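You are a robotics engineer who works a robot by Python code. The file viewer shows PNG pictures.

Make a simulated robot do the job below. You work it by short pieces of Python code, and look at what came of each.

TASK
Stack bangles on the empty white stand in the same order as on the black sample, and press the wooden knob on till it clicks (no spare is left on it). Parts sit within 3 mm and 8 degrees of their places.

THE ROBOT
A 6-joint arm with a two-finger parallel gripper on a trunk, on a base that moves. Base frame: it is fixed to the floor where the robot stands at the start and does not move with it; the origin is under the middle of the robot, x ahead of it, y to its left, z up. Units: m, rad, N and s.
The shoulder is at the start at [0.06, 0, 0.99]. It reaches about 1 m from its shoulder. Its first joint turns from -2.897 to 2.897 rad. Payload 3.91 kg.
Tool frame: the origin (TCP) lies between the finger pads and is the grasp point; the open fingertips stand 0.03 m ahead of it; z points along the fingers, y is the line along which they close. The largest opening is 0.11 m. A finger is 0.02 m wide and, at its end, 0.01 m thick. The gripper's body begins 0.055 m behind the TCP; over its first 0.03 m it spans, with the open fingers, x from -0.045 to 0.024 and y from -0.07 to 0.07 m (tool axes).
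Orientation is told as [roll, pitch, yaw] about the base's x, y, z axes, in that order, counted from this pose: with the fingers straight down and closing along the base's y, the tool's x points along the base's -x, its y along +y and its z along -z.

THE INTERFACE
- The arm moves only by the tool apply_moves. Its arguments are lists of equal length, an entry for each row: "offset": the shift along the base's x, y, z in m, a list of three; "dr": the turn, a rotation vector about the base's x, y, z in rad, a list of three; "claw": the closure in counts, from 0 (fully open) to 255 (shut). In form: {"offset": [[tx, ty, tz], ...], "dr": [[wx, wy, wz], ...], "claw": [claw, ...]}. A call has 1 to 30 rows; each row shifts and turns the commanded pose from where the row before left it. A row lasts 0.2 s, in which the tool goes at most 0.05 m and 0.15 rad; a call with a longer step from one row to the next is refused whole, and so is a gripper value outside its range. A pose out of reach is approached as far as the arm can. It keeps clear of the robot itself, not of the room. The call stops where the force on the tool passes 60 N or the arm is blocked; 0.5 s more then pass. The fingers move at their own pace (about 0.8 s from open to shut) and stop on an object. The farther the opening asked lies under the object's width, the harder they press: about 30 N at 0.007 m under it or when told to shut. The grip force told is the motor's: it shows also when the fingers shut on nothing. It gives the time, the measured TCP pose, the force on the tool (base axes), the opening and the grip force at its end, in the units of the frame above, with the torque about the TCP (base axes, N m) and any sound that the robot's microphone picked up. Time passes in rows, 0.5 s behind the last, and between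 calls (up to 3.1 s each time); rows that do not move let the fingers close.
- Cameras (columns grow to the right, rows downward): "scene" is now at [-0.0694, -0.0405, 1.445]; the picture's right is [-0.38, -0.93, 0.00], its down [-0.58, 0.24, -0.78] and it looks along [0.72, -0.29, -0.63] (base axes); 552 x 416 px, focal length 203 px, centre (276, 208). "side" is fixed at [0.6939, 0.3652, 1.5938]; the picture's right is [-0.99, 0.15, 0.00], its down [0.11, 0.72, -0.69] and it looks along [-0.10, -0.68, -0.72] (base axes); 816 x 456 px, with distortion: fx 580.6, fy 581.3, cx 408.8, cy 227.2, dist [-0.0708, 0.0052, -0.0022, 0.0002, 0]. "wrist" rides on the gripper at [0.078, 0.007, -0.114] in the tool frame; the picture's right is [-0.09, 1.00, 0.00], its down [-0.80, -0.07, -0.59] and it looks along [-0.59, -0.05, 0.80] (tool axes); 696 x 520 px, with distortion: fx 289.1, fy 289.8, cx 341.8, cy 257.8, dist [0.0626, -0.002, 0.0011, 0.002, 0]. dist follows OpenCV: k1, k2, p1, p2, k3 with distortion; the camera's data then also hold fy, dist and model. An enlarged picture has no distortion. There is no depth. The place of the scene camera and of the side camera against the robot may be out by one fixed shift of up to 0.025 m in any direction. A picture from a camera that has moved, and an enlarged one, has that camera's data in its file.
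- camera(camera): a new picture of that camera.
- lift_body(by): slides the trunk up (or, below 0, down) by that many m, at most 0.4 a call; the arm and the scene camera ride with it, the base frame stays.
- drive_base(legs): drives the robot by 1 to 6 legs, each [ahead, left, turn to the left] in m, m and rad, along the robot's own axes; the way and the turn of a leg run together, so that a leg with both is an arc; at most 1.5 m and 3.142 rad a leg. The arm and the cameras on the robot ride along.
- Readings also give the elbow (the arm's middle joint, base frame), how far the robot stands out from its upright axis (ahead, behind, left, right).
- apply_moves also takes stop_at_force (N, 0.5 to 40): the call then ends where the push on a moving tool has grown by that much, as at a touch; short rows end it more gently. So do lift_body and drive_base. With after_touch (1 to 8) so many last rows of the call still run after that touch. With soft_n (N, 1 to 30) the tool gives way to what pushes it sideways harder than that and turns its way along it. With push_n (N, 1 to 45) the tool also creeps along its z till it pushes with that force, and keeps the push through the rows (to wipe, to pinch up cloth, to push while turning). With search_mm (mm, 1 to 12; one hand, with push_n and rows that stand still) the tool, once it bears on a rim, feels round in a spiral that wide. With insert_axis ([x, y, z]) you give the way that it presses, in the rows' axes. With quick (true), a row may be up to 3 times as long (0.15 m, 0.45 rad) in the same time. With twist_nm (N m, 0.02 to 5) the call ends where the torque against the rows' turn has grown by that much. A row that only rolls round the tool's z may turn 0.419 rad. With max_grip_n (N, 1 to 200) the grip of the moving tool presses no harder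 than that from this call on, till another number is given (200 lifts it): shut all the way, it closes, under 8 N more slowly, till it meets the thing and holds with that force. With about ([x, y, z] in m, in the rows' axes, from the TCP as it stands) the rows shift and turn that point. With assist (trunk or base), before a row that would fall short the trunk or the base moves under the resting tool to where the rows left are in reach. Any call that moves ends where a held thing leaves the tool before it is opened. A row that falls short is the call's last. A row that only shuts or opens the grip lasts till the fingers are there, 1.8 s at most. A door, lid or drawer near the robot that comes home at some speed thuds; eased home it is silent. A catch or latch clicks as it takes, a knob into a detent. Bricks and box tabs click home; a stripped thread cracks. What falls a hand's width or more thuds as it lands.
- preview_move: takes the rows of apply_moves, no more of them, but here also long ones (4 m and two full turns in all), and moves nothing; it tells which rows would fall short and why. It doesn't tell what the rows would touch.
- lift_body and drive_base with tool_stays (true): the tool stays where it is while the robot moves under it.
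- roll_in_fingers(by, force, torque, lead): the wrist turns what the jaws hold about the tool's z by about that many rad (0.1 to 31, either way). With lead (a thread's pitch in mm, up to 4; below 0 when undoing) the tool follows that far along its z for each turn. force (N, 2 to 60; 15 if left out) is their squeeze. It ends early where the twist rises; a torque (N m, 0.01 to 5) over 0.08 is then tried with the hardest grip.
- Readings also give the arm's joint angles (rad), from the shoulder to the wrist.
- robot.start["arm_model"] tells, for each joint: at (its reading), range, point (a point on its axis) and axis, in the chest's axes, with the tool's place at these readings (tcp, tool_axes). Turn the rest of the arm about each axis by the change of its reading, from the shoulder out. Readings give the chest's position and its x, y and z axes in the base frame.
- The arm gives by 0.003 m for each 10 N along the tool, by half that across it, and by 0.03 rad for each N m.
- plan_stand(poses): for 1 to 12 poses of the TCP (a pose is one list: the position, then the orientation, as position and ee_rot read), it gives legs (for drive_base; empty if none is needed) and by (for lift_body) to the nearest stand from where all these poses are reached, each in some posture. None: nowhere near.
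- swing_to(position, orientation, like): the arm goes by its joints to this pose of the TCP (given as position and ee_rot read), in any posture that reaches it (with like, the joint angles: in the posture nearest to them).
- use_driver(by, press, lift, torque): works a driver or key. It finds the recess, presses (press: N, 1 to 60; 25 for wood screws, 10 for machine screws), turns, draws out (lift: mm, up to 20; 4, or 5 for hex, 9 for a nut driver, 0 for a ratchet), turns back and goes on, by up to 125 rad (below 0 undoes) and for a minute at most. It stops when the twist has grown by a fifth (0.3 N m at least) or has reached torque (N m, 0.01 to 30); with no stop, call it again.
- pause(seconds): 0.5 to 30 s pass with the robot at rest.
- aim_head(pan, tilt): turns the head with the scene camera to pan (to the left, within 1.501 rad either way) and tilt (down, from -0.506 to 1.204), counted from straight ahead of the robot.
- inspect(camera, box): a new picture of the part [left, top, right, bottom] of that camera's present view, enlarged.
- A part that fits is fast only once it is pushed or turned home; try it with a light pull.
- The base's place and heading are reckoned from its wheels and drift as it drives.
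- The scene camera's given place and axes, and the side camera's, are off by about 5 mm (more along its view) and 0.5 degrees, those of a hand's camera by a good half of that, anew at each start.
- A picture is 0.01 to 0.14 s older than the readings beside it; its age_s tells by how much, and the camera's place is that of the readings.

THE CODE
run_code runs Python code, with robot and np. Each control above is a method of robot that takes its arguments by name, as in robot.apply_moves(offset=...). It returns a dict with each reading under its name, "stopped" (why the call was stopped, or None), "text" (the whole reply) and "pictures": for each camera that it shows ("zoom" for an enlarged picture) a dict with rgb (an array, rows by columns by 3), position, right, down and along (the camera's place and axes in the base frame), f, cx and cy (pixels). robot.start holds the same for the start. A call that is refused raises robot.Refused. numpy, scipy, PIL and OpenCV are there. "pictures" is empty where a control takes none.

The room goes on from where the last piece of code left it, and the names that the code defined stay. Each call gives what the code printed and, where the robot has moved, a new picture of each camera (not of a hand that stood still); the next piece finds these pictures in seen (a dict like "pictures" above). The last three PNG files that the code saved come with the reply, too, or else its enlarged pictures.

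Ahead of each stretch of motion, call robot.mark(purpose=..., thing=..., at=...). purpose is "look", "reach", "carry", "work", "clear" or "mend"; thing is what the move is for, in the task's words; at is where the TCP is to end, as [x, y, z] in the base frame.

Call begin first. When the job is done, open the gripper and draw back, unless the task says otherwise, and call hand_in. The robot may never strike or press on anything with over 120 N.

Request:
begin()

```text
The code runs in /workdir/runs/start0.
time_s: 0.0
position: [0.4377, -0.0084, 1.2275]
ee_rot: [0.001, 0.001, 0.0]
contact_force: [-0.8, -0.6, -0.3]
wrist_torque: [0.02, 0.02, 0.01]
gripper_width: 0.1098
finger_force: 0.0
joint angles: [-0.154, 0.136, 0.0, 1.269, 0.0, 1.737, 0.154]
elbow: [0.0697, 0.002, 1.4217]
trunk travel left (down, up): [-0.405, 0.135]
robot x, y, heading: [-0.001, -0.0, -0.003]
stands out: [0.483, 0.28, 0.28, 0.28]
chest position: [0.0, -0.0009, 0.9905]
chest axes: [[1.0, 0.0, -0.0004], [0.0, 1.0, 0.0], [0.0004, 0.0, 1.0]]
head pan, tilt: [-0.386, 0.679]
at 0 s; pictures: scene, wrist, side
```

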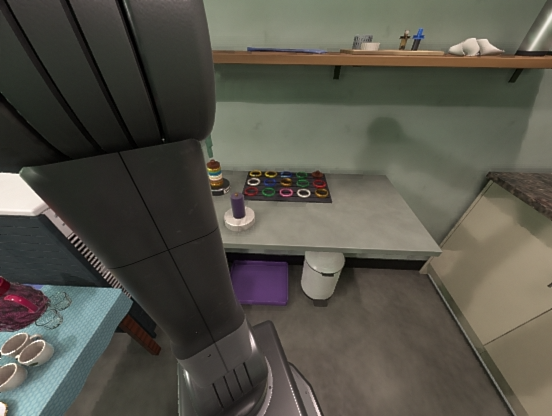

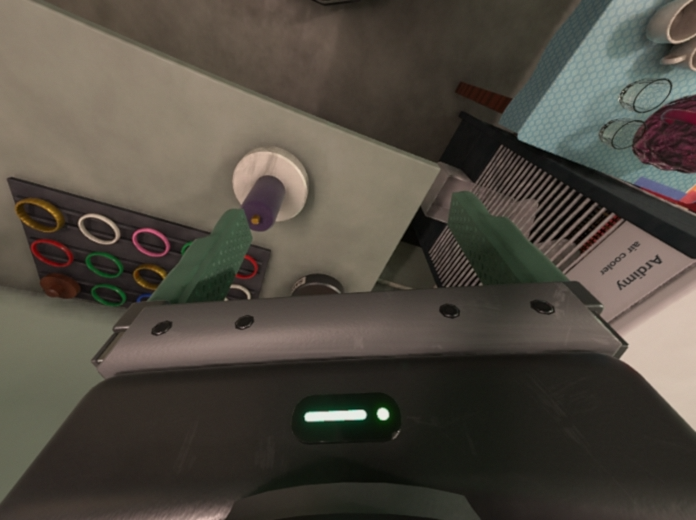

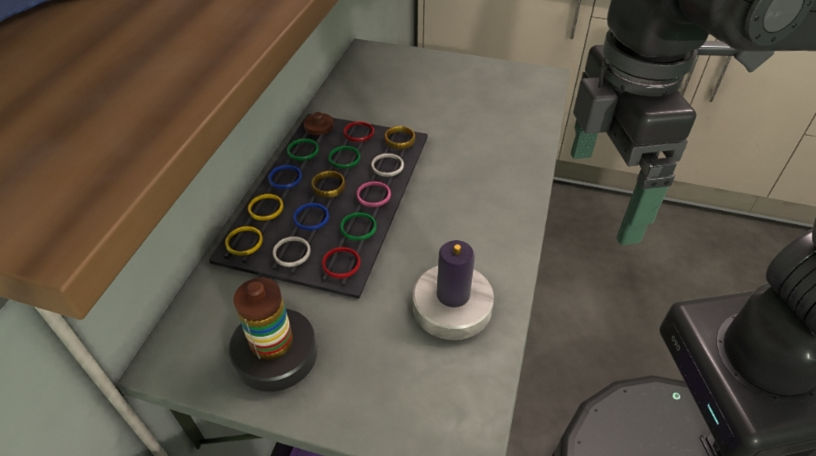

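```python
from PIL import Image
print(robot.start.keys())
print(robot.start['text'])
print(robot.start['arm_model'])
for k,v in robot.start['pictures'].items():
    print(k,{a:b for a,b in v.items() if a!='rgb'})
z1=robot.inspect(camera='side',box=[205,265,335,400])
z2=robot.inspect(camera='side',box=[200,100,440,300])
z3=robot.inspect(camera='side',box=[390,225,520,355])
for z in (z1,z2,z3):
    print(z['text']); print({a:b for a,b in z['pictures']['zoom'].items() if a!='rgb'}, z['pictures']['zoom']['rgb'].shape)
```

```text
dict_keys(['stopped', 'text', 'time_s', 'position', 'ee_rot', 'contact_force', 'wrist_torque', 'gripper_width', 'finger_force', 'joint angles', 'elbow', 'trunk travel left (down, up)', 'robot x, y, heading', 'stands out', 'chest position', 'chest axes', 'head pan, tilt', 'pictures', 'arm_model'])
time_s: 0.0
position: [0.4377, -0.0084, 1.2275]
ee_rot: [0.001, 0.001, 0.0]
contact_force: [-0.8, -0.6, -0.3]
wrist_torque: [0.02, 0.02, 0.01]
gripper_width: 0.1098
finger_force: 0.0
joint angles: [-0.154, 0.136, 0.0, 1.269, 0.0, 1.737, 0.154]
elbow: [0.0697, 0.002, 1.4217]
trunk travel left (down, up): [-0.405, 0.135]
robot x, y, heading: [-0.001, -0.0, -0.003]
stands out: [0.483, 0.28, 0.28, 0.28]
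chest position: [0.0, -0.0009, 0.9905]
chest axes: [[1.0, 0.0, -0.0004], [0.0, 1.0, 0.0], [0.0004, 0.0, 1.0]]
head pan, tilt: [-0.386, 0.679]
{'at': [-0.15394, 0.13631, 0.0, 1.26885, -0.00017, 1.7366, 0.15394], 'range': [[-2.86234, 2.86234], [-1.46608, 2.05949], [0.0, 0.0], [0.03491, 2.6529], [-2.86234, 2.86234], [-2.00713, 2.00713], [-3.00197, 3.00197]], 'point': [[0.0597, 0.0, -0.1799], [0.0596, 0.0, 0.0001], [0.0769, 0.0026, 0.128], [0.0682, 0.0013, 0.433], [0.1887, 0.02, 0.4027], [0.4372, -0.0073, 0.4432], [0.4373, -0.0073, 0.3732]], 'axis': [[0.0004, 0.0, -1.0], [-0.1533, 0.9882, 0.0], [0.0, 0.0, 0.0], [-0.1533, 0.9882, 0.0], [0.9746, 0.1512, 0.1653], [-0.1533, 0.9882, -0.0001], [0.0003, -0.0001, -1.0]], 'slides': [False, False, False, False, False, False, False], 'tcp': [0.4373, -0.0073, 0.2382], 'tool_axes': [[-1.0, 0.0, -0.0003], [0.0, 1.0, -0.0001], [0.0003, -0.0001, -1.0]]}
scene {'position': array([-0.0694, -0.0405,  1.445 ]), 'right': array([-3.765e-01, -9.264e-01,  2.000e-04]), 'down': array([-0.5823,  0.2365, -0.7778]), 'along': array([ 0.7206, -0.2929, -0.6285]), 'f': 203.2, 'cx': 276.0, 'cy': 208.0, 'age_s': 0.105}
wrist {'position': array([ 3.6050e-01, -1.0000e-04,  1.3415e+00]), 'right': array([ 8.87e-02,  9.96e-01, -4.00e-04]), 'down': array([ 0.8005, -0.0711,  0.5951]), 'along': array([ 0.5926, -0.053 , -0.8036]), 'f': 289.1, 'cx': 341.8, 'cy': 257.8, 'fy': 289.8, 'dist': array([ 0.0626, -0.002 ,  0.0011,  0.002 ,  0.    ]), 'model': 'radial', 'age_s': 0.1}
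side {'position': array([0.6939, 0.3652, 1.5938]), 'right': array([-0.9884,  0.1519,  0.    ]), 'down': array([ 0.1101,  0.7164, -0.689 ]), 'along': array([-0.1047, -0.681 , -0.7248]), 'f': 580.6, 'cx': 408.8, 'cy': 227.2, 'fy': 581.3, 'dist': array([-0.0708,  0.0052, -0.0022,  0.0002,  0.    ]), 'model': 'radial', 'age_s': 0.1}
3.28 times; it has an f, cx and cy of its own
{'position': array([0.6939, 0.3652, 1.5938]), 'right': array([-0.9884,  0.1519,  0.    ]), 'down': array([ 0.1101,  0.7164, -0.689 ]), 'along': array([-0.1047, -0.681 , -0.7248]), 'f': 1904.0, 'cx': 869.1, 'cy': -124.1, 'age_s': 0.1} (453, 816, 3)
2.24 times; it has an f, cx and cy of its own
{'position': array([0.6939, 0.3652, 1.5938]), 'right': array([-0.9884,  0.1519,  0.    ]), 'down': array([ 0.1101,  0.7164, -0.689 ]), 'along': array([-0.1047, -0.681 , -0.7248]), 'f': 1300.2, 'cx': 609.6, 'cy': 287.3, 'age_s': 0.1} (453, 816, 3)
3.46 times; it has an f, cx and cy of its own
{'position': array([0.6939, 0.3652, 1.5938]), 'right': array([-0.9884,  0.1519,  0.    ]), 'down': array([ 0.1101,  0.7164, -0.689 ]), 'along': array([-0.1047, -0.681 , -0.7248]), 'f': 2008.6, 'cx': 246.8, 'cy': 7.6, 'age_s': 0.1} (453, 816, 3)
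at 0 s; pictures: 002_zoom.png, 003_zoom.png, 004_zoom.png
```

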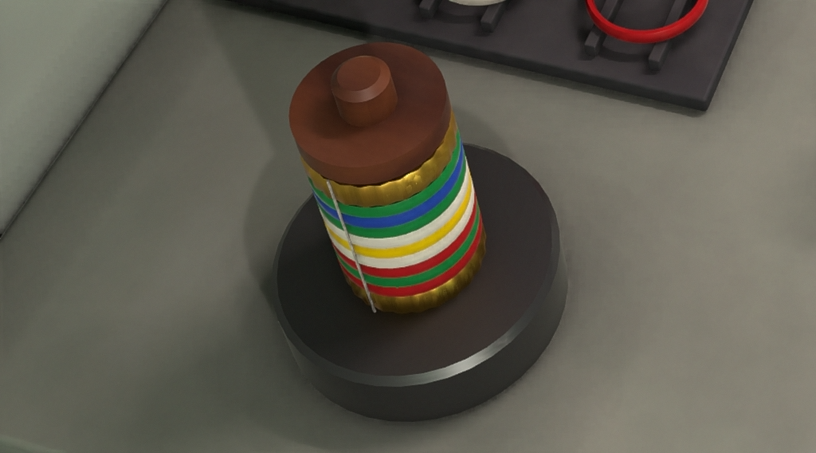

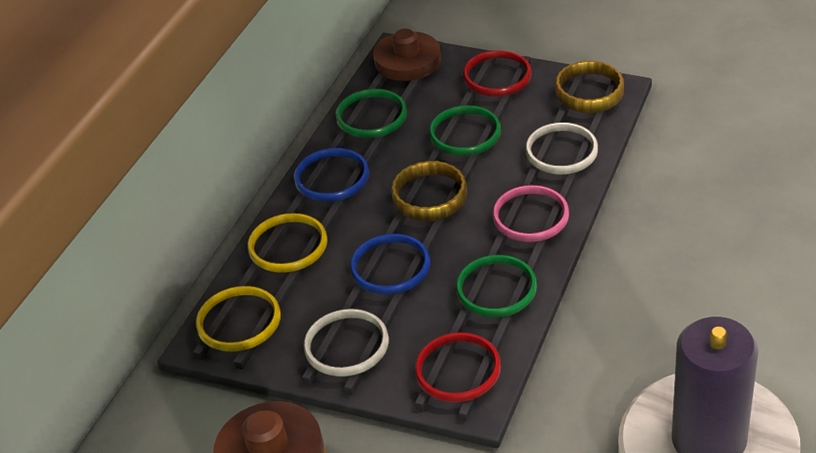

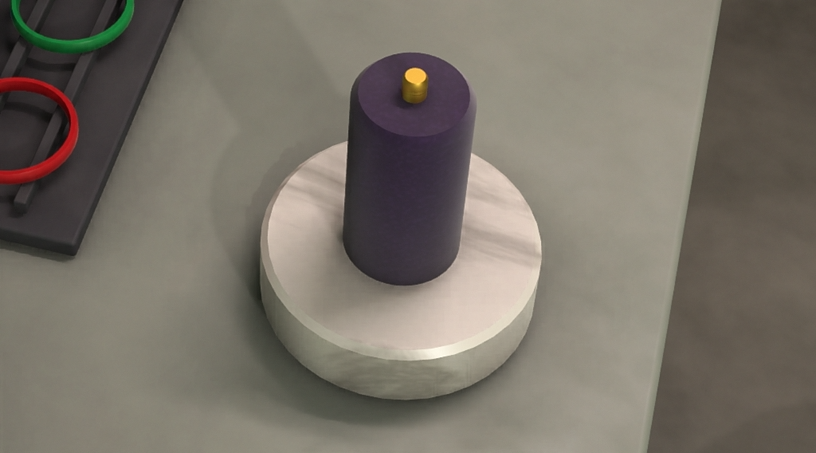

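```python
za=robot.inspect(camera='side',box=[232,290,302,366])
zb=robot.inspect(camera='scene',box=[190,150,260,235])
zc=robot.inspect(camera='scene',box=[235,160,340,215])
for z in (za,zb,zc):
    print(z['text']); print({a:b for a,b in z['pictures']['zoom'].items() if a!='rgb'}, z['pictures']['zoom']['rgb'].shape)
```

```text
5.84 times; it has an f, cx and cy of its own
{'position': array([0.6939, 0.3652, 1.5938]), 'right': array([-0.9884,  0.1519,  0.    ]), 'down': array([ 0.1101,  0.7164, -0.689 ]), 'along': array([-0.1047, -0.681 , -0.7248]), 'f': 3389.7, 'cx': 1243.2, 'cy': -367.8, 'age_s': 0.1} (453, 816, 3)
4.89 times; it has an f, cx and cy of its own
{'position': array([-0.0694, -0.0405,  1.445 ]), 'right': array([-3.765e-01, -9.264e-01,  2.000e-04]), 'down': array([-0.5823,  0.2365, -0.7778]), 'along': array([ 0.7206, -0.2929, -0.6285]), 'f': 994.4, 'cx': 525.6, 'cy': 283.9, 'age_s': 0.105} (416, 552, 3)
5.26 times; it has an f, cx and cy of its own
{'position': array([-0.0694, -0.0405,  1.445 ]), 'right': array([-3.765e-01, -9.264e-01,  2.000e-04]), 'down': array([-0.5823,  0.2365, -0.7778]), 'along': array([ 0.7206, -0.2929, -0.6285]), 'f': 1068.2, 'cx': 215.5, 'cy': 315.8, 'age_s': 0.105} (416, 552, 3)
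at 0 s; pictures: 005_zoom.png, 006_zoom.png, 007_zoom.png
```

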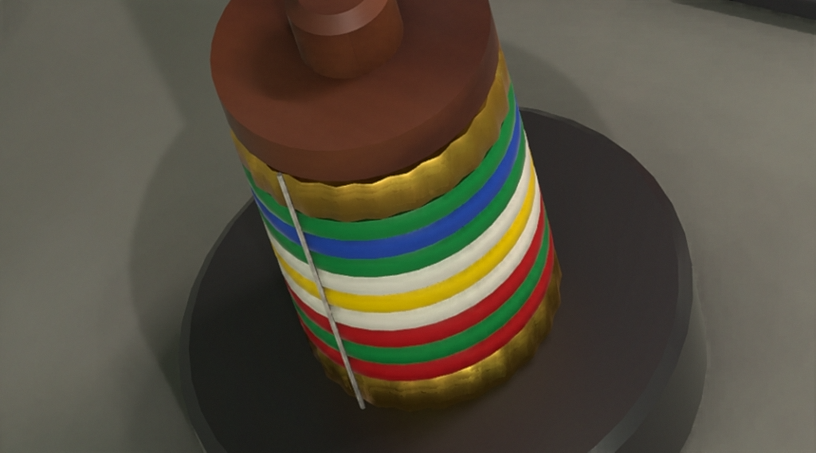

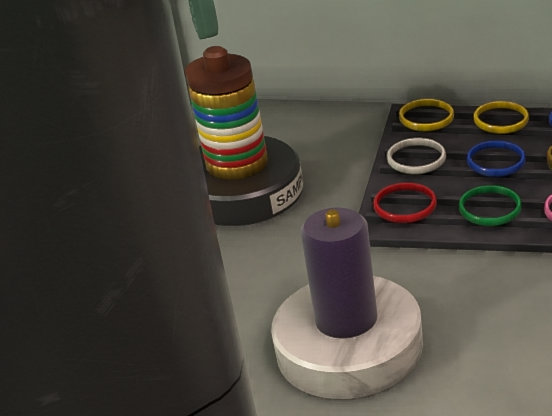

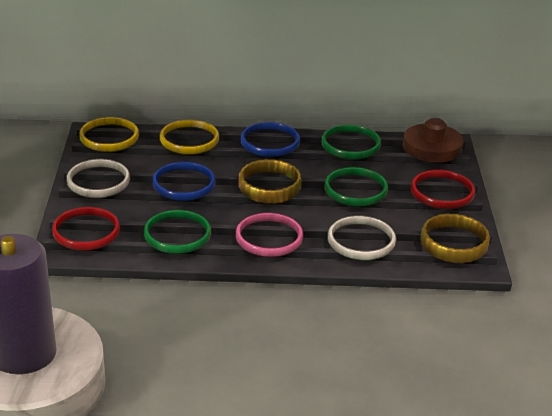

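```python
import cv2
from scipy.spatial.transform import Rotation as Rot
from scipy.optimize import least_squares
np.set_printoptions(precision=4,suppress=True,linewidth=160)
def camR(c):
    M=np.array([c['right'],c['down'],c['along']],float)
    U,S,Vt=np.linalg.svd(M); return U@Vt
def KD(c):
    K=np.array([[c['f'],0,c['cx']],[0,c.get('fy',c['f']),c['cy']],[0,0,1.]])
    return K,np.array(c.get('dist',np.zeros(5)),float)
def ray(c,uv):
    K,D=KD(c); uv=np.array(uv,float).reshape(-1,1,2)
    n=cv2.undistortPoints(uv,K,D).reshape(-1,2)
    d=np.c_[n,np.ones(len(n))]@camR(c)
    d/=np.linalg.norm(d,axis=1)[:,None]
    return d
def proj(c,P):
    K,D=KD(c); P=np.array(P,float).reshape(-1,3)
    q=(P-c['position'])@camR(c).T
    return cv2.projectPoints(q,np.zeros(3),np.zeros(3),K,D)[0].reshape(-1,2)
def onz(c,uv,z):
    d=ray(c,uv); t=(z-c['position'][2])/d[:,2]
    return c['position']+d*t[:,None]
def tri(obs):
    A=np.zeros((3,3));b=np.zeros(3)
    for c,uv in obs:
        d=ray(c,uv)[0]; M=np.eye(3)-np.outer(d,d); A+=M; b+=M@c['position']
    P=np.linalg.solve(A,b)
    res=[np.linalg.norm(np.cross(P-c['position'],ray(c,uv)[0])) for c,uv in obs]
    return P,np.array(res)
def Z(cam,box):
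    return robot.inspect(camera=cam,box=box)['pictures']['zoom']
S0=robot.start['pictures']
w1=Z('wrist',[215,140,325,240])
w2=Z('wrist',[0,170,200,320])
s_f=Z('side',[555,115,700,255])
for z in (w1,w2,s_f): print({a:b for a,b in z.items() if a!='rgb'}, z['rgb'].shape)
```

```text
{'position': array([ 0.3605, -0.0001,  1.3415]), 'right': array([ 0.0887,  0.996 , -0.0004]), 'down': array([ 0.8005, -0.0711,  0.5951]), 'along': array([ 0.5926, -0.053 , -0.8036]), 'f': 1512.6, 'cx': 720.4, 'cy': 609.3, 'age_s': 0.1} (517, 696, 3)
{'position': array([ 0.3605, -0.0001,  1.3415]), 'right': array([ 0.0887,  0.996 , -0.0004]), 'down': array([ 0.8005, -0.0711,  0.5951]), 'along': array([ 0.5926, -0.053 , -0.8036]), 'f': 1015.8, 'cx': 1155.9, 'cy': 302.8, 'age_s': 0.1} (517, 696, 3)
{'position': array([0.6939, 0.3652, 1.5938]), 'right': array([-0.9884,  0.1519,  0.    ]), 'down': array([ 0.1101,  0.7164, -0.689 ]), 'along': array([-0.1047, -0.681 , -0.7248]), 'f': 1843.4, 'cx': -296.7, 'cy': 361.5, 'age_s': 0.1} (453, 816, 3)
at 0 s; pictures: 008_zoom.png, 009_zoom.png, 010_zoom.png
```

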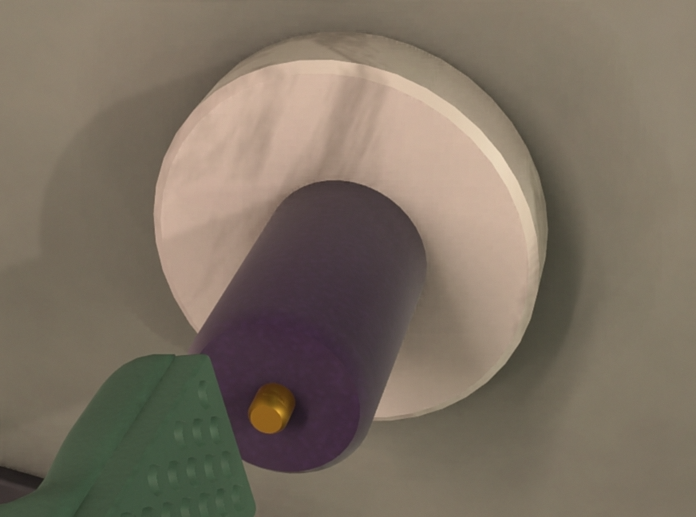

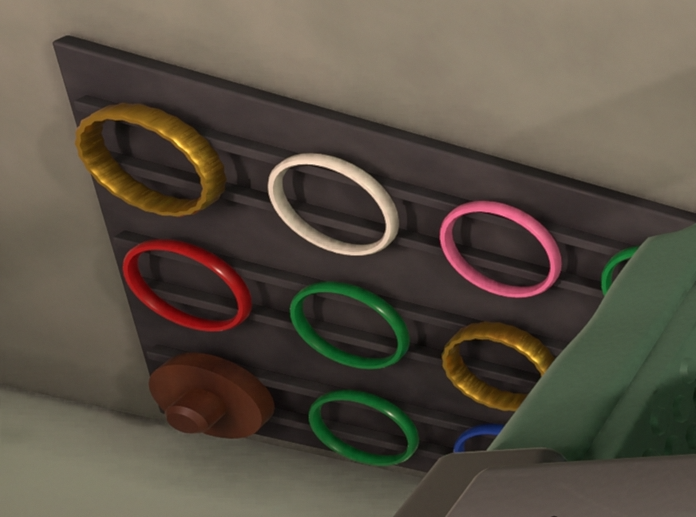

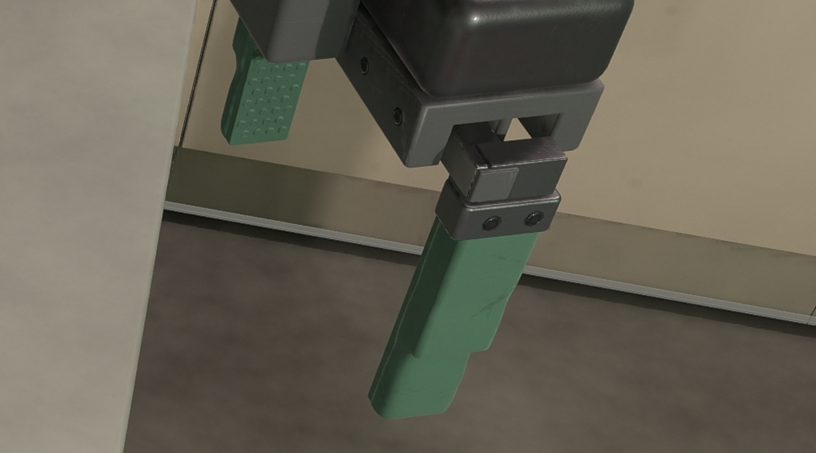

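```python
g=lambda z:z['pictures']['zoom']
z1_,z2_,z3_,za_,zb_,zc_=map(g,(z1,z2,z3,za,zb,zc))
obs={
'pin':[(z3_,(415.5,76)),(w1,(267,415)),(zb_,(332.5,213))],
'goldA':[(z2_,(590,86.5)),(w2,(150,159)),(zc_,(455,238))],
'whiteA':[(z2_,(562,148)),(w2,(333,204)),(zc_,(361.5,238))],
'pink':[(z2_,(531,213)),(w2,(500.5,248.5)),(zc_,(269.5,234.5))],
'redB':[(z2_,(497.5,73)),(w2,(187,286)),(zc_,(443,188.5))],
'greenB':[(z2_,(465.5,130)),(w2,(350,325)),(zc_,(356,187))],
'greenC':[(z2_,(371.5,113)),(w2,(363,428)),(zc_,(351,142))],
'knobtop':[(z2_,(405,35)),(w2,(186,419)),(zc_,(435.5,122))],
'corner':[(z2_,(652,78)),(w2,(54,43)),(zc_,(511,284))],
}
for k,o in obs.items():
    print(k,tri(o), tri(o[:2]), tri([o[0],o[2]]))
# fingers in side
p=np.array(robot.start['position'])
for dy in (-0.055,0.055,0.065):
  for dx in (0.01,-0.01):
    print(dx,dy,proj(s_f,p+[dx,dy,-0.03]))
print(tri([(z1_,(361,73)),(zb_,(215,50))]))
```

```text
pin (array([ 0.546 , -0.1341,  1.0131]), array([0.0051, 0.0118, 0.0085])) (array([ 0.5456, -0.1395,  0.9986]), array([0.0063, 0.0063])) (array([ 0.5523, -0.1352,  1.0163]), array([0.0028, 0.0028]))
goldA (array([ 0.5691, -0.5288,  0.8962]), array([0.0046, 0.0121, 0.0087])) (array([ 0.5695, -0.5512,  0.8733]), array([0.0053, 0.0053])) (array([ 0.5742, -0.5303,  0.9   ]), array([0.0029, 0.0029]))
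whiteA (array([ 0.6032, -0.4539,  0.894 ]), array([0.0045, 0.0119, 0.0085])) (array([ 0.6045, -0.4716,  0.8731]), array([0.0055, 0.0055])) (array([ 0.6083, -0.4551,  0.8978]), array([0.0028, 0.0028]))
pink (array([ 0.6373, -0.3793,  0.8949]), array([0.0044, 0.0121, 0.0089])) (array([ 0.6392, -0.3933,  0.8753]), array([0.0056, 0.0056])) (array([ 0.6425, -0.3802,  0.899 ]), array([0.003, 0.003]))
redB (array([ 0.6468, -0.5649,  0.8932]), array([0.0041, 0.012 , 0.0092])) (array([ 0.6493, -0.5868,  0.8714]), array([0.0047, 0.0047])) (array([ 0.6514, -0.5653,  0.8978]), array([0.0035, 0.0035]))
greenB (array([ 0.6806, -0.4901,  0.8933]), array([0.0041, 0.012 , 0.0088])) (array([ 0.6837, -0.5081,  0.8732]), array([0.0051, 0.0051])) (array([ 0.6852, -0.4903,  0.8981]), array([0.0029, 0.0029]))
greenC (array([ 0.7583, -0.5263,  0.8929]), array([0.0038, 0.0118, 0.0092])) (array([ 0.7633, -0.5456,  0.8727]), array([0.0043, 0.0043])) (array([ 0.7624, -0.5253,  0.8982]), array([0.0033, 0.0033]))
knobtop (array([ 0.7237, -0.6003,  0.9166]), array([0.004 , 0.0132, 0.0103])) (array([ 0.7284, -0.6238,  0.8948]), array([0.0051, 0.0051])) (array([ 0.728 , -0.5997,  0.9225]), array([0.0038, 0.0038]))
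corner (array([ 0.5108, -0.5502,  0.8813]), array([0.0044, 0.0113, 0.0076])) (array([ 0.5095, -0.5705,  0.8606]), array([0.0059, 0.0059])) (array([ 0.5152, -0.5526,  0.8846]), array([0.0022, 0.0022]))
0.01 -0.055 [[246.4618 175.292 ]]
-0.01 -0.055 [[304.625  169.2469]]
0.01 0.055 [[381.3606 423.07  ]]
-0.01 0.055 [[447.1818 415.1988]]
0.01 0.065 [[395.5397 449.1137]]
-0.01 0.065 [[462.1578 441.0368]]
(array([ 0.8144, -0.0914,  1.0382]), array([0.0039, 0.0039]))
at 0 s; pictures: none, as the robot has not moved
```

```python
def adj(c,t,r):
    c2=dict(c); R=Rot.from_rotvec(r).as_matrix(); M=camR(c)@R.T
    c2['position']=c['position']+t; c2['right'],c2['down'],c2['along']=M; return c2
names=list(obs)
fing=[(p+[0.01,-0.055,-0.03],(229,144.5)),(p+[-0.01,-0.055,-0.03],(288,139)),(p+[0.01,0.055,-0.03],(367,400)),(p+[0.01,0.065,-0.03],(381,420)),(p+[-0.01,0.065,-0.03],(448,412))]
def res(x):
    sh=x[:3];ts=x[3:6];rs=x[6:9];tc=x[9:12];rc=x[12:15];tw=x[15:18];rw=x[18:21];P=x[21:].reshape(-1,3)
    r=[sh/0.015,ts/0.004,rs/0.007,tc/0.004,rc/0.007,tw/0.002,rw/0.004]
    for n,Pn in zip(names,P):
        for (c,uv),(t,rr) in zip(obs[n],[(sh+ts,rs),(tw,rw),(sh+tc,rc)]):
            r.append((proj(adj(c,t,rr),Pn)[0]-uv)/1.2)
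    for Pn,uv in fing: r.append((proj(adj(s_f,sh+ts,rs),Pn)[0]-uv)/4)
    zz=P[[2,3,4,5,6],2]; r.append((zz-zz.mean())/0.0005)
    return np.concatenate(r)
x0=np.r_[np.zeros(21),np.concatenate([tri(obs[n])[0] for n in names])]
s=least_squares(res,x0,x_scale=0.01); print(s.cost, s.x[:21].reshape(-1,3))
cov=np.linalg.inv(s.jac.T@s.jac); sd=np.sqrt(np.diag(cov))
for n,P,e in zip(names,s.x[21:].reshape(-1,3),sd[21:].reshape(-1,3)): print(n,P,e)
X=s.x
side=lambda c:adj(c,X[:3]+X[3:6],X[6:9]); scene=lambda c:adj(c,X[:3]+X[9:12],X[12:15])
s_post=Z('side',[420,235,496,311])
s_knob=Z('side',[285,100,421,176])
s_rail=Z('side',[245,225,381,301])
```

```text
8.629296777521196 [[-0.0099  0.0013 -0.0148]
 [-0.0006 -0.0016 -0.0003]
 [-0.0036 -0.0045 -0.0018]
 [-0.0001  0.0017 -0.0008]
 [-0.0024  0.0029 -0.0011]
 [ 0.0015 -0.0024  0.0011]
 [ 0.001   0.0005  0.0008]]
pin [ 0.5424 -0.1355  1.    ] [0.0017 0.0022 0.0026]
goldA [ 0.5642 -0.5325  0.8844] [0.0029 0.0061 0.0047]
whiteA [ 0.5985 -0.4569  0.8826] [0.0029 0.0052 0.0045]
pink [ 0.6331 -0.3824  0.8828] [0.003  0.0045 0.0044]
redB [ 0.6417 -0.5676  0.8827] [0.0033 0.0064 0.0045]
greenB [ 0.6757 -0.4926  0.8827] [0.0034 0.0056 0.0045]
greenC [ 0.7531 -0.5288  0.8828] [0.0041 0.0061 0.0045]
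knobtop [ 0.7181 -0.602   0.9064] [0.004  0.007  0.0047]
corner [ 0.5065 -0.5548  0.8685] [0.0026 0.0065 0.0049]
at 0 s; pictures: 011_zoom.png, 012_zoom.png, 013_zoom.png
```

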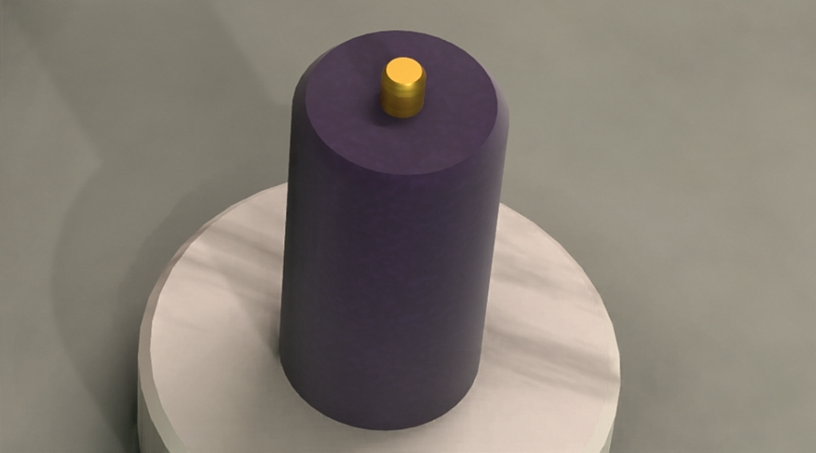

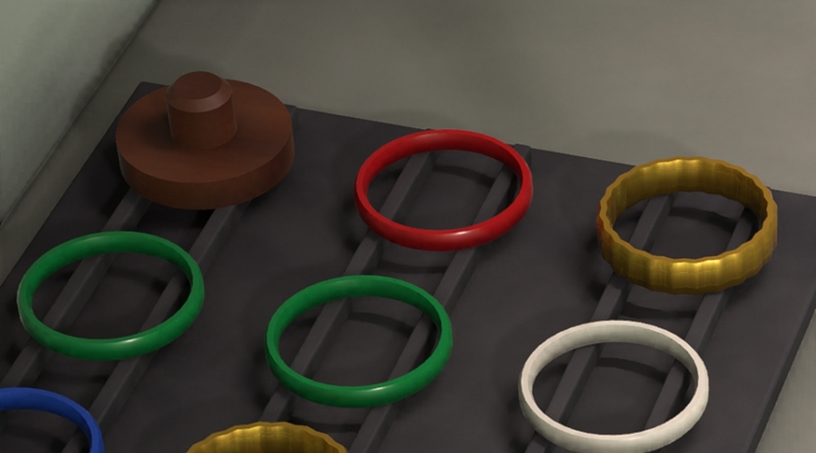

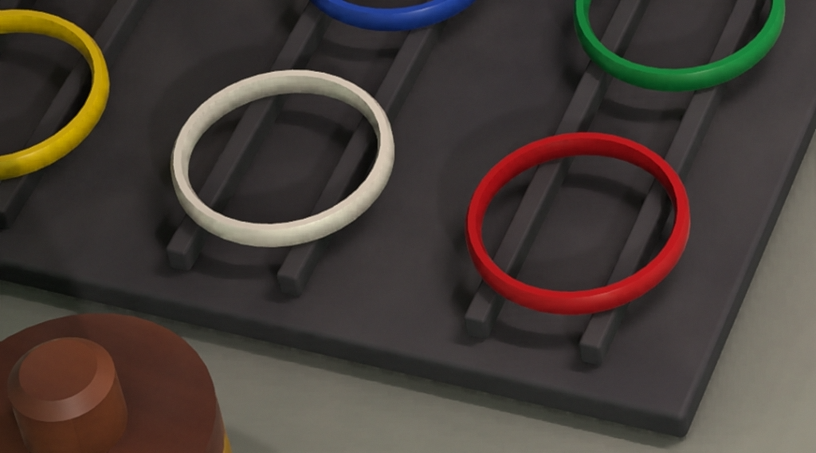

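```python
th=np.linspace(0,2*np.pi,360,endpoint=False)
def circ(cx,cy,z,r): return np.c_[cx+r*np.cos(th),cy+r*np.sin(th),np.full_like(th,z)]
def bbox(c,P):
    q=proj(c,P); return np.r_[q.min(0),q.max(0)]
c=side(s_post); c3=side(z3_)
pin=onz(c,(404,71),1.000)[0]; print(pin)
def fit1(c,xy,bb,z0,r0):
    bb=np.array(bb,float); m=~np.isnan(bb)
    s=least_squares(lambda x:(bbox(c,circ(xy[0],xy[1],x[0],x[1]))-bb)[m],[z0,r0],x_scale=0.01); return s.x,s.fun
n=np.nan
print('post top',fit1(c,pin,[306,30,498,174.5],.99,.02))
print('pin top',fit1(c,pin,[386,57,422,85],.99,.004))
print('pin base',fit1(c,pin,[380.5,n,424.5,118],.99,.005))
print('post base',fit1(c,pin,[280,n,481,430.5],.9,.024))
print('base top',fit1(c3,pin,[267,n,541,350],.9,.06))
print('base bottom',fit1(c3,pin,[260,n,536,400],.86,.06))
# rings
c=side(s_rail)
def fitring(c,bb,z,h=0.003):
    s=least_squares(lambda x:bbox(c,np.r_[circ(x[0],x[1],z+x[3]/2,x[2]),circ(x[0],x[1],z-x[3]/2,x[2])])-bb,np.r_[onz(c,[(bb[0]+bb[2])/2,(bb[1]+bb[3])/2],z)[0,:2],0.03,h],x_scale=0.01); return s.x
print('redA',fitring(c,[467,132,690,314],0.8827)); print('whiteB',fitring(c,[172,70,394,246],0.8827))
print('inner',np.linalg.norm(np.diff(onz(c,[(483,226),(675,218)],0.8827),axis=0)))
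a=onz(c,(592,347),0.879)[0]; print('rail',a,[ (h,proj(c,a-[0,0,h])) for h in (0.004,0.006,0.008)])
print('rail gap',np.linalg.norm(np.diff(onz(c,[(476,321),(591,347)],0.879),axis=0)))
c=side(s_knob)
print('gold',fitring(c,[598,157,778,294],0.8855)); print('redB',fitring(c,[356,129,533,250],0.8827)); print('knob',fitring(c,[117,77,295,209],0.885))
c=side(z2_)
px={'redA':(458,367),'greenA':(497,286),'pink':(531,213),'whiteA':(562,148),'goldA':(590,86.5),'whiteB':(346.5,342),'blueB':(390.5,264),'goldB':(429,190.5),'greenB':(465.5,130),'redB':(497.5,73),'yel1':(238,318.5),'yel2':(287.5,242.5),'blueC':(331.5,174.5),'greenC':(371.5,113)}
pos={k:onz(c,v,0.8855 if 'gold' in k else 0.8827)[0] for k,v in px.items()}
for k,v in pos.items(): print(k,v)
# shelf: front edge line in scene and side
sc=scene(S0['scene']); sd_=side(S0['side'])
def plane(c,a,b):
    nn=np.cross(ray(c,a)[0],ray(c,b)[0]); nn/=np.linalg.norm(nn); return nn,nn@c['position']
nn,dd=plane(sc,(216,64),(550,69))
for uv in [(78,320),(330,10)]:
    d=ray(sd_,uv)[0]; print('shelf edge',sd_['position']+d*(dd-nn@sd_['position'])/(nn@d))
print('wall',onz(sd_,[(118,385),(356,39)],0.862),'front',onz(sd_,[(506,450),(568,70)],0.862))
```

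```text
[ 0.5426 -0.1359  1.    ]
post top (array([0.9898, 0.0218]), array([-0.4537,  0.0677, -0.3038, -0.1272]))
pin top (array([1.    , 0.0041]), array([-0.2757,  0.383 ,  0.2918, -0.3789]))
pin base (array([0.9897, 0.005 ]), array([-1.0824, -0.9529, -0.1694]))
post base (array([0.8974, 0.0247]), array([0.4513, 0.3917, 0.0691]))
base top (array([0.8994, 0.0577]), array([-1.6931, -1.455 , -0.2514]))
base bottom (array([0.8658, 0.0597]), array([0.5093, 0.4364, 0.0755]))
redA [ 0.7008 -0.2344  0.0293  0.0055]
whiteB [ 0.7779 -0.2699  0.0293  0.0052]
inner 0.050831301480571904
rail [ 0.7007 -0.1945  0.879 ] [(0.004, array([[593.3307, 356.5818]])), (0.006, array([[593.9929, 361.3494]])), (0.008, array([[594.6528, 366.1015]]))]
rail gap 0.031800393284395906
gold [ 0.5647 -0.5309  0.0294  0.0108]
redB [ 0.6415 -0.5667  0.0292  0.0058]
knob [ 0.7185 -0.6022  0.0292  0.0116]
redA [ 0.7012 -0.2337  0.8827]
greenA [ 0.6668 -0.3077  0.8827]
pink [ 0.6329 -0.3825  0.8827]
whiteA [ 0.5988 -0.4565  0.8827]
goldA [ 0.5647 -0.5307  0.8855]
whiteB [ 0.778  -0.2695  0.8827]
blueB [ 0.744  -0.3433  0.8827]
goldB [ 0.7103 -0.4184  0.8855]
greenB [ 0.6757 -0.4925  0.8827]
redB [ 0.6418 -0.5665  0.8827]
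yel1 [ 0.8554 -0.3049  0.8827]
yel2 [ 0.8212 -0.3792  0.8827]
blueC [ 0.7872 -0.4535  0.8827]
greenC [ 0.753  -0.5279  0.8827]
shelf edge [0.7979 0.2131 1.3856]
shelf edge [ 0.679  -0.0457  1.384 ]
wall [[ 1.0263 -0.077   0.862 ]
 [ 0.6121 -0.9752  0.862 ]] front [[ 0.5202  0.0909  0.862 ]
 [ 0.1385 -0.7526  0.862 ]]
at 0 s; pictures: none, as the robot has not moved
```

```python
A=np.array([pos[k][:2] for k in ('redA','greenA','pink','whiteA','goldA')]); vv=A[0]-A[-1]; vv/=np.linalg.norm(vv); V=np.r_[vv,0]; U=np.array([vv[1],-vv[0],0]); print(U,V,np.degrees(np.arctan2(U[1],U[0])))
uv_=lambda P:np.c_[np.atleast_2d(P)@U,np.atleast_2d(P)@V,np.atleast_2d(P)[:,2]]
print('purple tray',uv_(onz(sc,[(240,305),(288,305),(288,262)],0.03)))
print('bin',uv_(onz(sc,[(320,306),(316,299)],0.0)))
print('wall foot',uv_(onz(sc,[(380,268),(420,270),(295,265)],0.0)))
print('table back',uv_(onz(sd_,[(118,385),(356,39)],0.865)),uv_(onz(sc,[(225,170),(385,175)],0.865)))
h=Z('side',[540,0,800,260]); hs=side(h)
im=h['rgb'].copy()
for zt in (0.055,0.085,0.115,0.145,0.175,0.205):
    for xx,col in ((0.045,(255,0,0)),(0.06,(0,255,0))):
        q=proj(hs,[p+[xx,-0.02,zt],p+[xx,0.02,zt]]).round().astype(int); cv2.line(im,tuple(q[0]),tuple(q[1]),col,1)
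Image.fromarray(im).resize((1632,906)).save('h.png')
u1=Z('scene',[200,230,450,416]); Image.fromarray(u1['rgb']).save('u1.png')
u2=Z('side',[60,290,260,456]); Image.fromarray(u2['rgb']).save('u2.png')
yaw=np.arctan2(U[1],U[0])
print(robot.plan_stand(poses=[[0.718,-0.602,0.915,0,0,yaw],[0.821,-0.379,0.908,0,0,yaw],[0.5426,-0.136,0.95,0,0,yaw],[0.5426,-0.136,1.06,0,0,yaw]])['text'])
```

```text
[ 0.9087 -0.4174  0.    ] [0.4174 0.9087 0.    ] -24.670066118959625
purple tray [[ 0.5977  0.2043  0.03  ]
 [ 0.6126 -0.1256  0.03  ]
 [ 0.967  -0.1264  0.03  ]]
bin [[ 0.6301 -0.351   0.    ]
 [ 0.6793 -0.3284  0.    ]]
wall foot [[ 0.9648 -0.8818  0.    ]
 [ 0.9605 -1.201  -0.    ]
 [ 0.9618 -0.1857  0.    ]]
table back [[ 0.9627  0.3595  0.865 ]
 [ 0.9612 -0.6255  0.865 ]] [[ 0.9699  0.2676  0.865 ]
 [ 0.9576 -0.6289  0.865 ]]
legs: [[0.225, -0.15, 0.0]]
by: 0.0
at 0 s; pictures: scene, wrist, side, h.png, u1.png, u2.png
```

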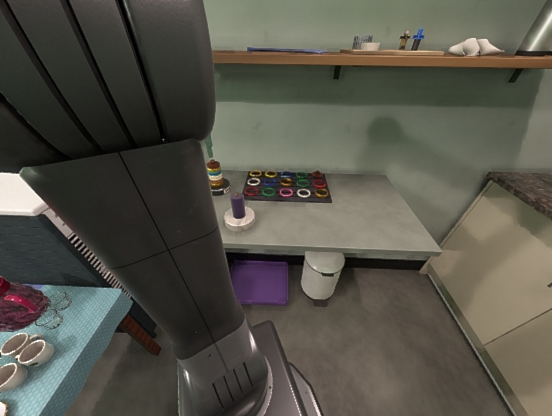

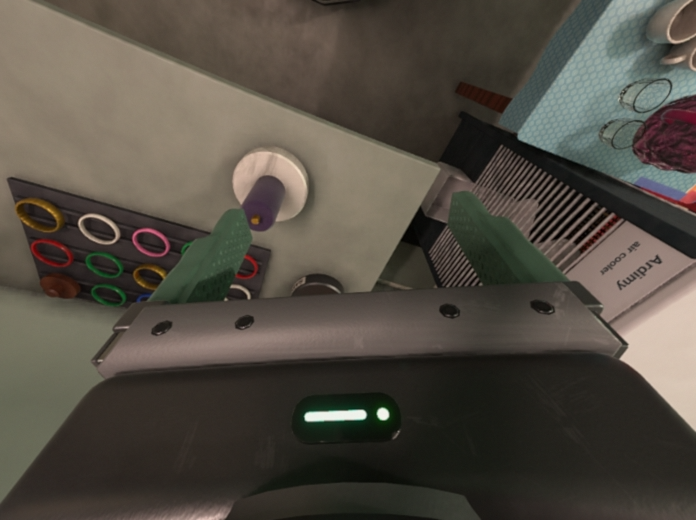

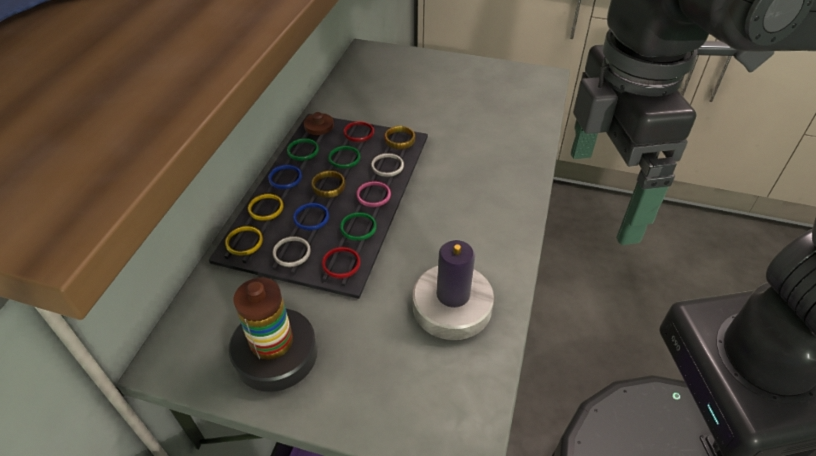

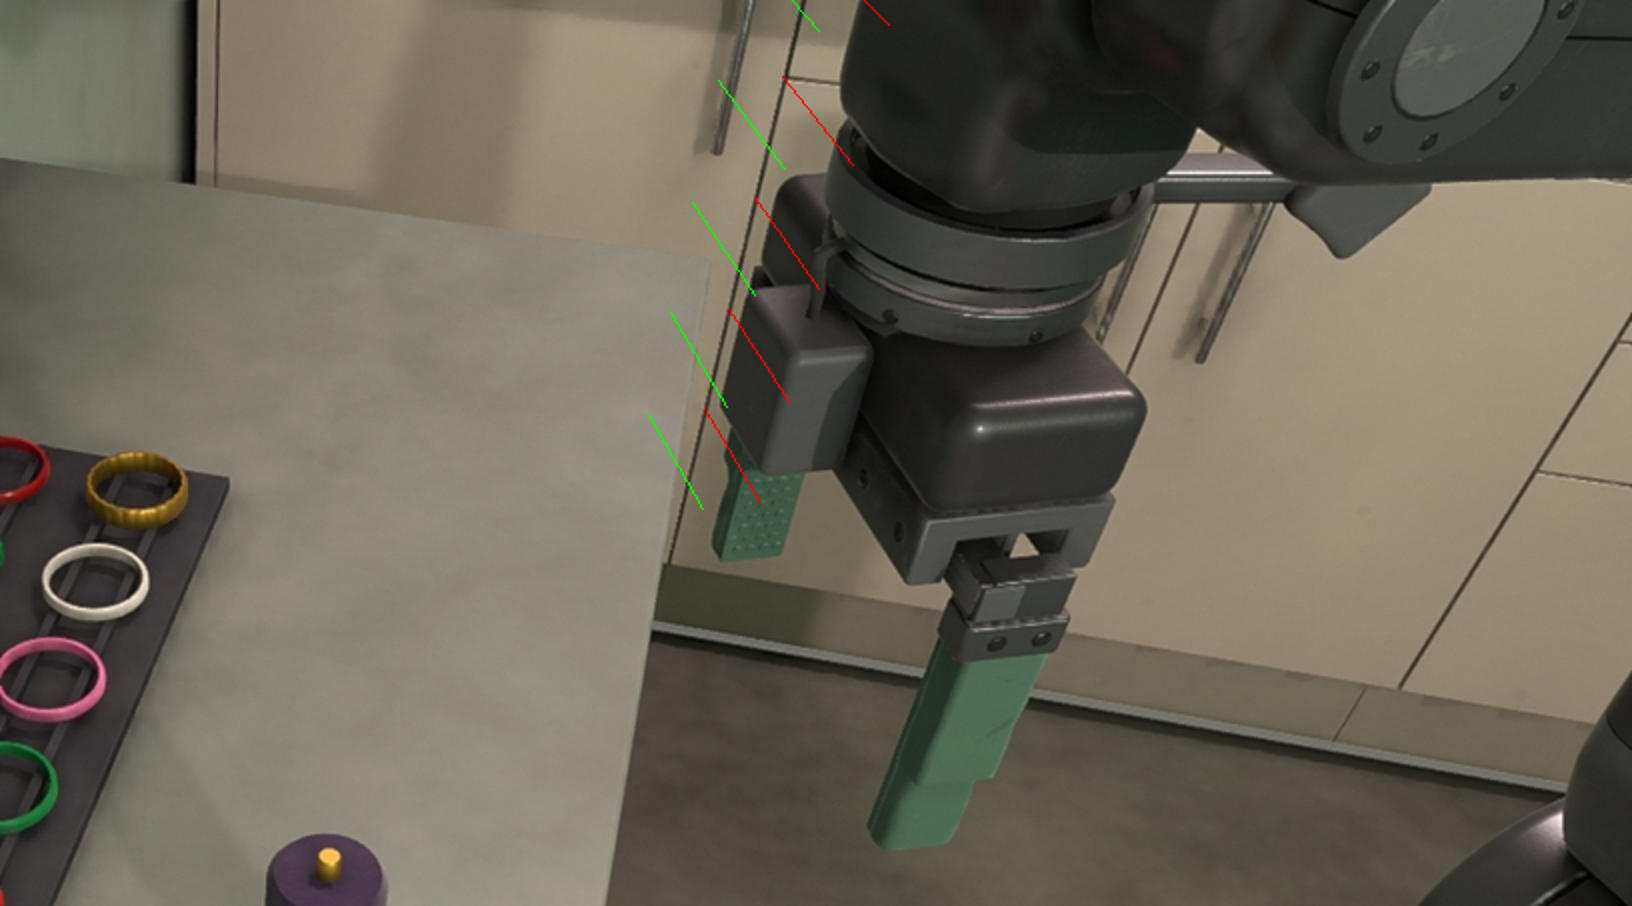

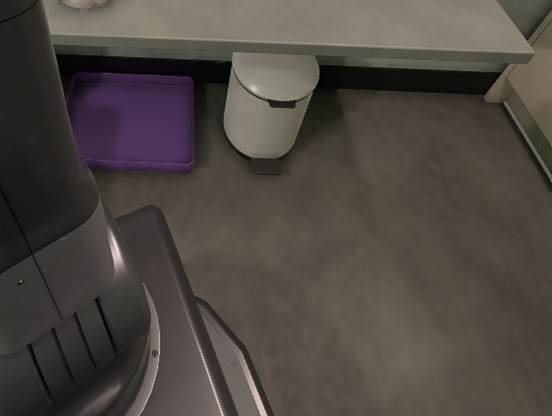

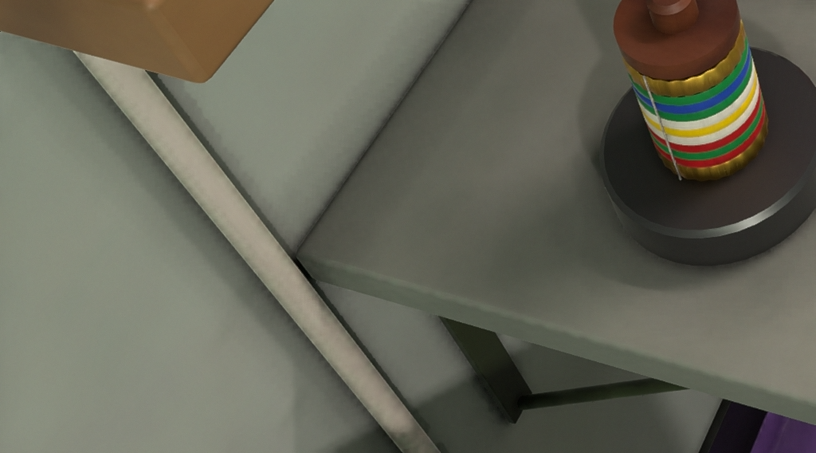

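```python
robot.mark(purpose='reach',thing='gold bangle',at=[0.710,-0.418,0.912])
r=robot.drive_base(legs=[[0.06,-0.195,0.0]],tool_stays=True)
print(r['text'])
```

```text
time_s: 4.5
position: [0.44, -0.0011, 1.2266]
ee_rot: [0.001, 0.001, 0.0]
contact_force: [-0.4, 0.2, -0.5]
wrist_torque: [0.0, -0.03, 0.01]
gripper_width: 0.1098
finger_force: 0.0
joint angles: [-0.71, 0.117, 0.0, 1.29, 0.0, 1.735, 0.71]
elbow: [0.123, -0.1885, 1.4247]
trunk travel left (down, up): [-0.405, 0.135]
robot x, y, heading: [0.0632, -0.1893, -0.0]
stands out: [0.429, 0.28, 0.288, 0.28]
chest position: [0.0631, -0.1883, 0.9895]
chest axes: [[1.0, 0.0001, 0.0], [-0.0001, 1.0, -0.0003], [0.0, 0.0003, 1.0]]
head pan, tilt: [-0.386, 0.679]
at 5 s; pictures: scene, wrist, side
```

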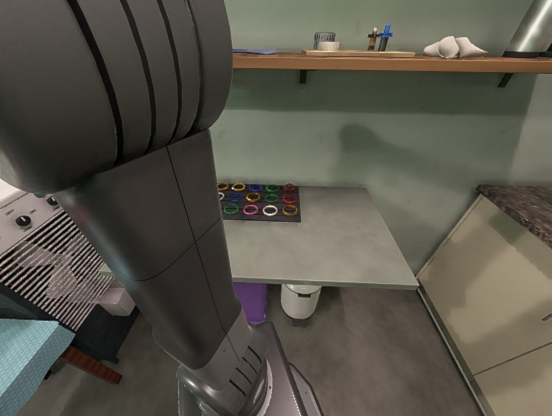

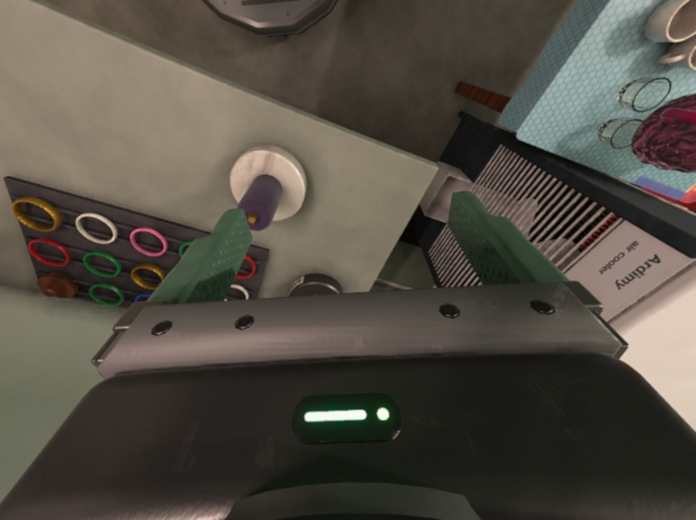

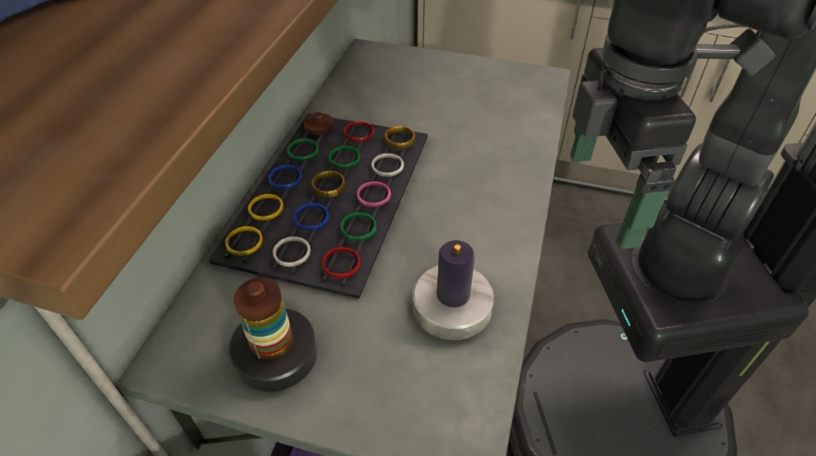

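```python
R0=np.diag([-1.,1,-1])
state={'p':np.array(r['position']),'R':Rot.from_euler('xyz',r['ee_rot']),'claw':0,'last':r}
def ori(tilt=0.0):  # tilt>0: fingers point toward the wall
    return Rot.from_euler('xyz',[0,-tilt,yaw])
def claw_of(w): return int(round(255*(1-w/0.11)))
def bez(P,n=200):
    P=np.array(P,float); t=np.linspace(0,1,n)[:,None]; from math import comb
    k=len(P)-1; return sum(comb(k,i)*t**i*(1-t)**(k-i)*P[i] for i in range(k+1))
def rounded(W,rad):
    W=[np.array(w,float) for w in W]; out=[W[0][None]]
    for i in range(1,len(W)-1):
        a,b,c=W[i-1],W[i],W[i+1]; ri=rad[i-1]; ra,rb=(ri if isinstance(ri,tuple) else (ri,ri))
        la,lb=np.linalg.norm(a-b),np.linalg.norm(c-b)
        ra=min(ra,la*(1 if i==1 else .5)); rb=min(rb,lb*(1 if i==len(W)-2 else .5))
        out.append(bez([b+(a-b)/la*ra,b,b+(c-b)/lb*rb],40))
    out.append(W[-1][None]); return np.concatenate(out)
def timed(curve,vmax=0.04,acc=0.012,dec=0.008):
    s=np.r_[0,np.cumsum(np.linalg.norm(np.diff(curve,axis=0),axis=1))]; L=s[-1]
    for n in range(1,200):
        i=np.arange(n); st=np.minimum(np.minimum(acc*(i+.7),dec*(n-i-.4)),vmax)
        if st.sum()>=L: break
    ss=np.cumsum(st)/st.sum()*L
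    return np.stack([np.interp(ss,s,curve[:,k]) for k in range(3)],1), ss/L
def rows(curve,R=None,claw=None,rspan=(0,1),cfrom=0.0,**kw):
    P,f=timed(curve,**kw); off=np.diff(np.r_[curve[:1],P],axis=0)
    rv=np.zeros(3) if R is None else (R*state['R'].inv()).as_rotvec()
    g=np.clip((np.r_[0,f]-rspan[0])/(rspan[1]-rspan[0]),0,1)
    dr=np.diff(g)[:,None]*rv
    cl=[int(state['claw'] if (claw is None or x<cfrom) else claw) for x in f]
    return dict(offset=off.tolist(),dr=dr.tolist(),claw=cl)
def hold(n,claw): return dict(offset=[[0,0,0]]*n,dr=[[0,0,0]]*n,claw=[int(claw)]*n)
def cat(*rs): return {k:sum((list(x[k]) for x in rs),[]) for k in ('offset','dr','claw')}
def run(rw,**kw):
    r=robot.apply_moves(**rw,**kw)
    if r['stopped']:
        state['p']=np.array(r['position']); state['R']=Rot.from_euler('xyz',r['ee_rot'])
    else:
        state['p']=state['p']+np.sum(rw['offset'],0)
        for d in rw['dr']: state['R']=Rot.from_rotvec(d)*state['R']
    state['claw']=rw['claw'][-1]; state['last']=r
    print('t',r['time_s'],'stop',r['stopped'],'pos',r['position'],'cmd',state['p'],'rot',r['ee_rot'],'F',r['contact_force'],'T',r['wrist_torque'],'w',r['gripper_width'],'g',r['finger_force'])
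    known=('time_s','position','ee_rot','contact_force','wrist_torque','gripper_width','finger_force','joint angles','elbow','trunk travel','robot x','stands out','chest','head pan')
    for l in r['text'].splitlines():
        if not l.startswith(known): print('   >>',l)
    return r
views=[]
def snap(name,boxes=()):
    c=robot.camera(camera='wrist')['pictures']['wrist']
    v=dict(name=name,full=c,zooms=[Z('wrist',b) for b in boxes],p=np.array(state['last']['position']),rot=np.array(state['last']['ee_rot']),cmd=state['p'].copy()); views.append(v); return v
def boxat(c,P,hw,hh):
    q=proj(c,P)[0]; H,W=c['rgb'].shape[:2]
    x=np.clip(q[0],hw,W-hw); y=np.clip(q[1],hh,H-hh); return [int(x-hw),int(y-hh),int(x+hw),int(y+hh)]
v0=snap('v0',[[200,140,320,235],[0,170,200,320]])
W1=np.array([0.530,-0.140,1.070])
rw=rows(bez([state['p'],[0.475,-0.055,1.11],W1]),R=ori(),claw=claw_of(0.072))
print(len(rw['claw']),robot.preview_move(**rw)['text'])
r=run(rw)
c=robot.camera(camera='wrist')['pictures']['wrist']
v1=snap('v1',[boxat(c,pin-[0,0,0.03],100,75),boxat(c,pin,58,44)])
```

```text
10 every row is in reach
t 7.0 stop None pos [0.5296, -0.1413, 1.0708] cmd [ 0.53 -0.14  1.07] rot [-0.001, 0.002, -0.426] F [-1.2, 0.1, -0.2] T [0.02, 0.02, 0.0] w 0.072 g 0.0
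   >> joints allow a turn about the tool's z of: [2.269, -3.665]
at 7 s; pictures: scene, wrist, side, 023_zoom.png, 028_zoom.png, 029_zoom.png
```

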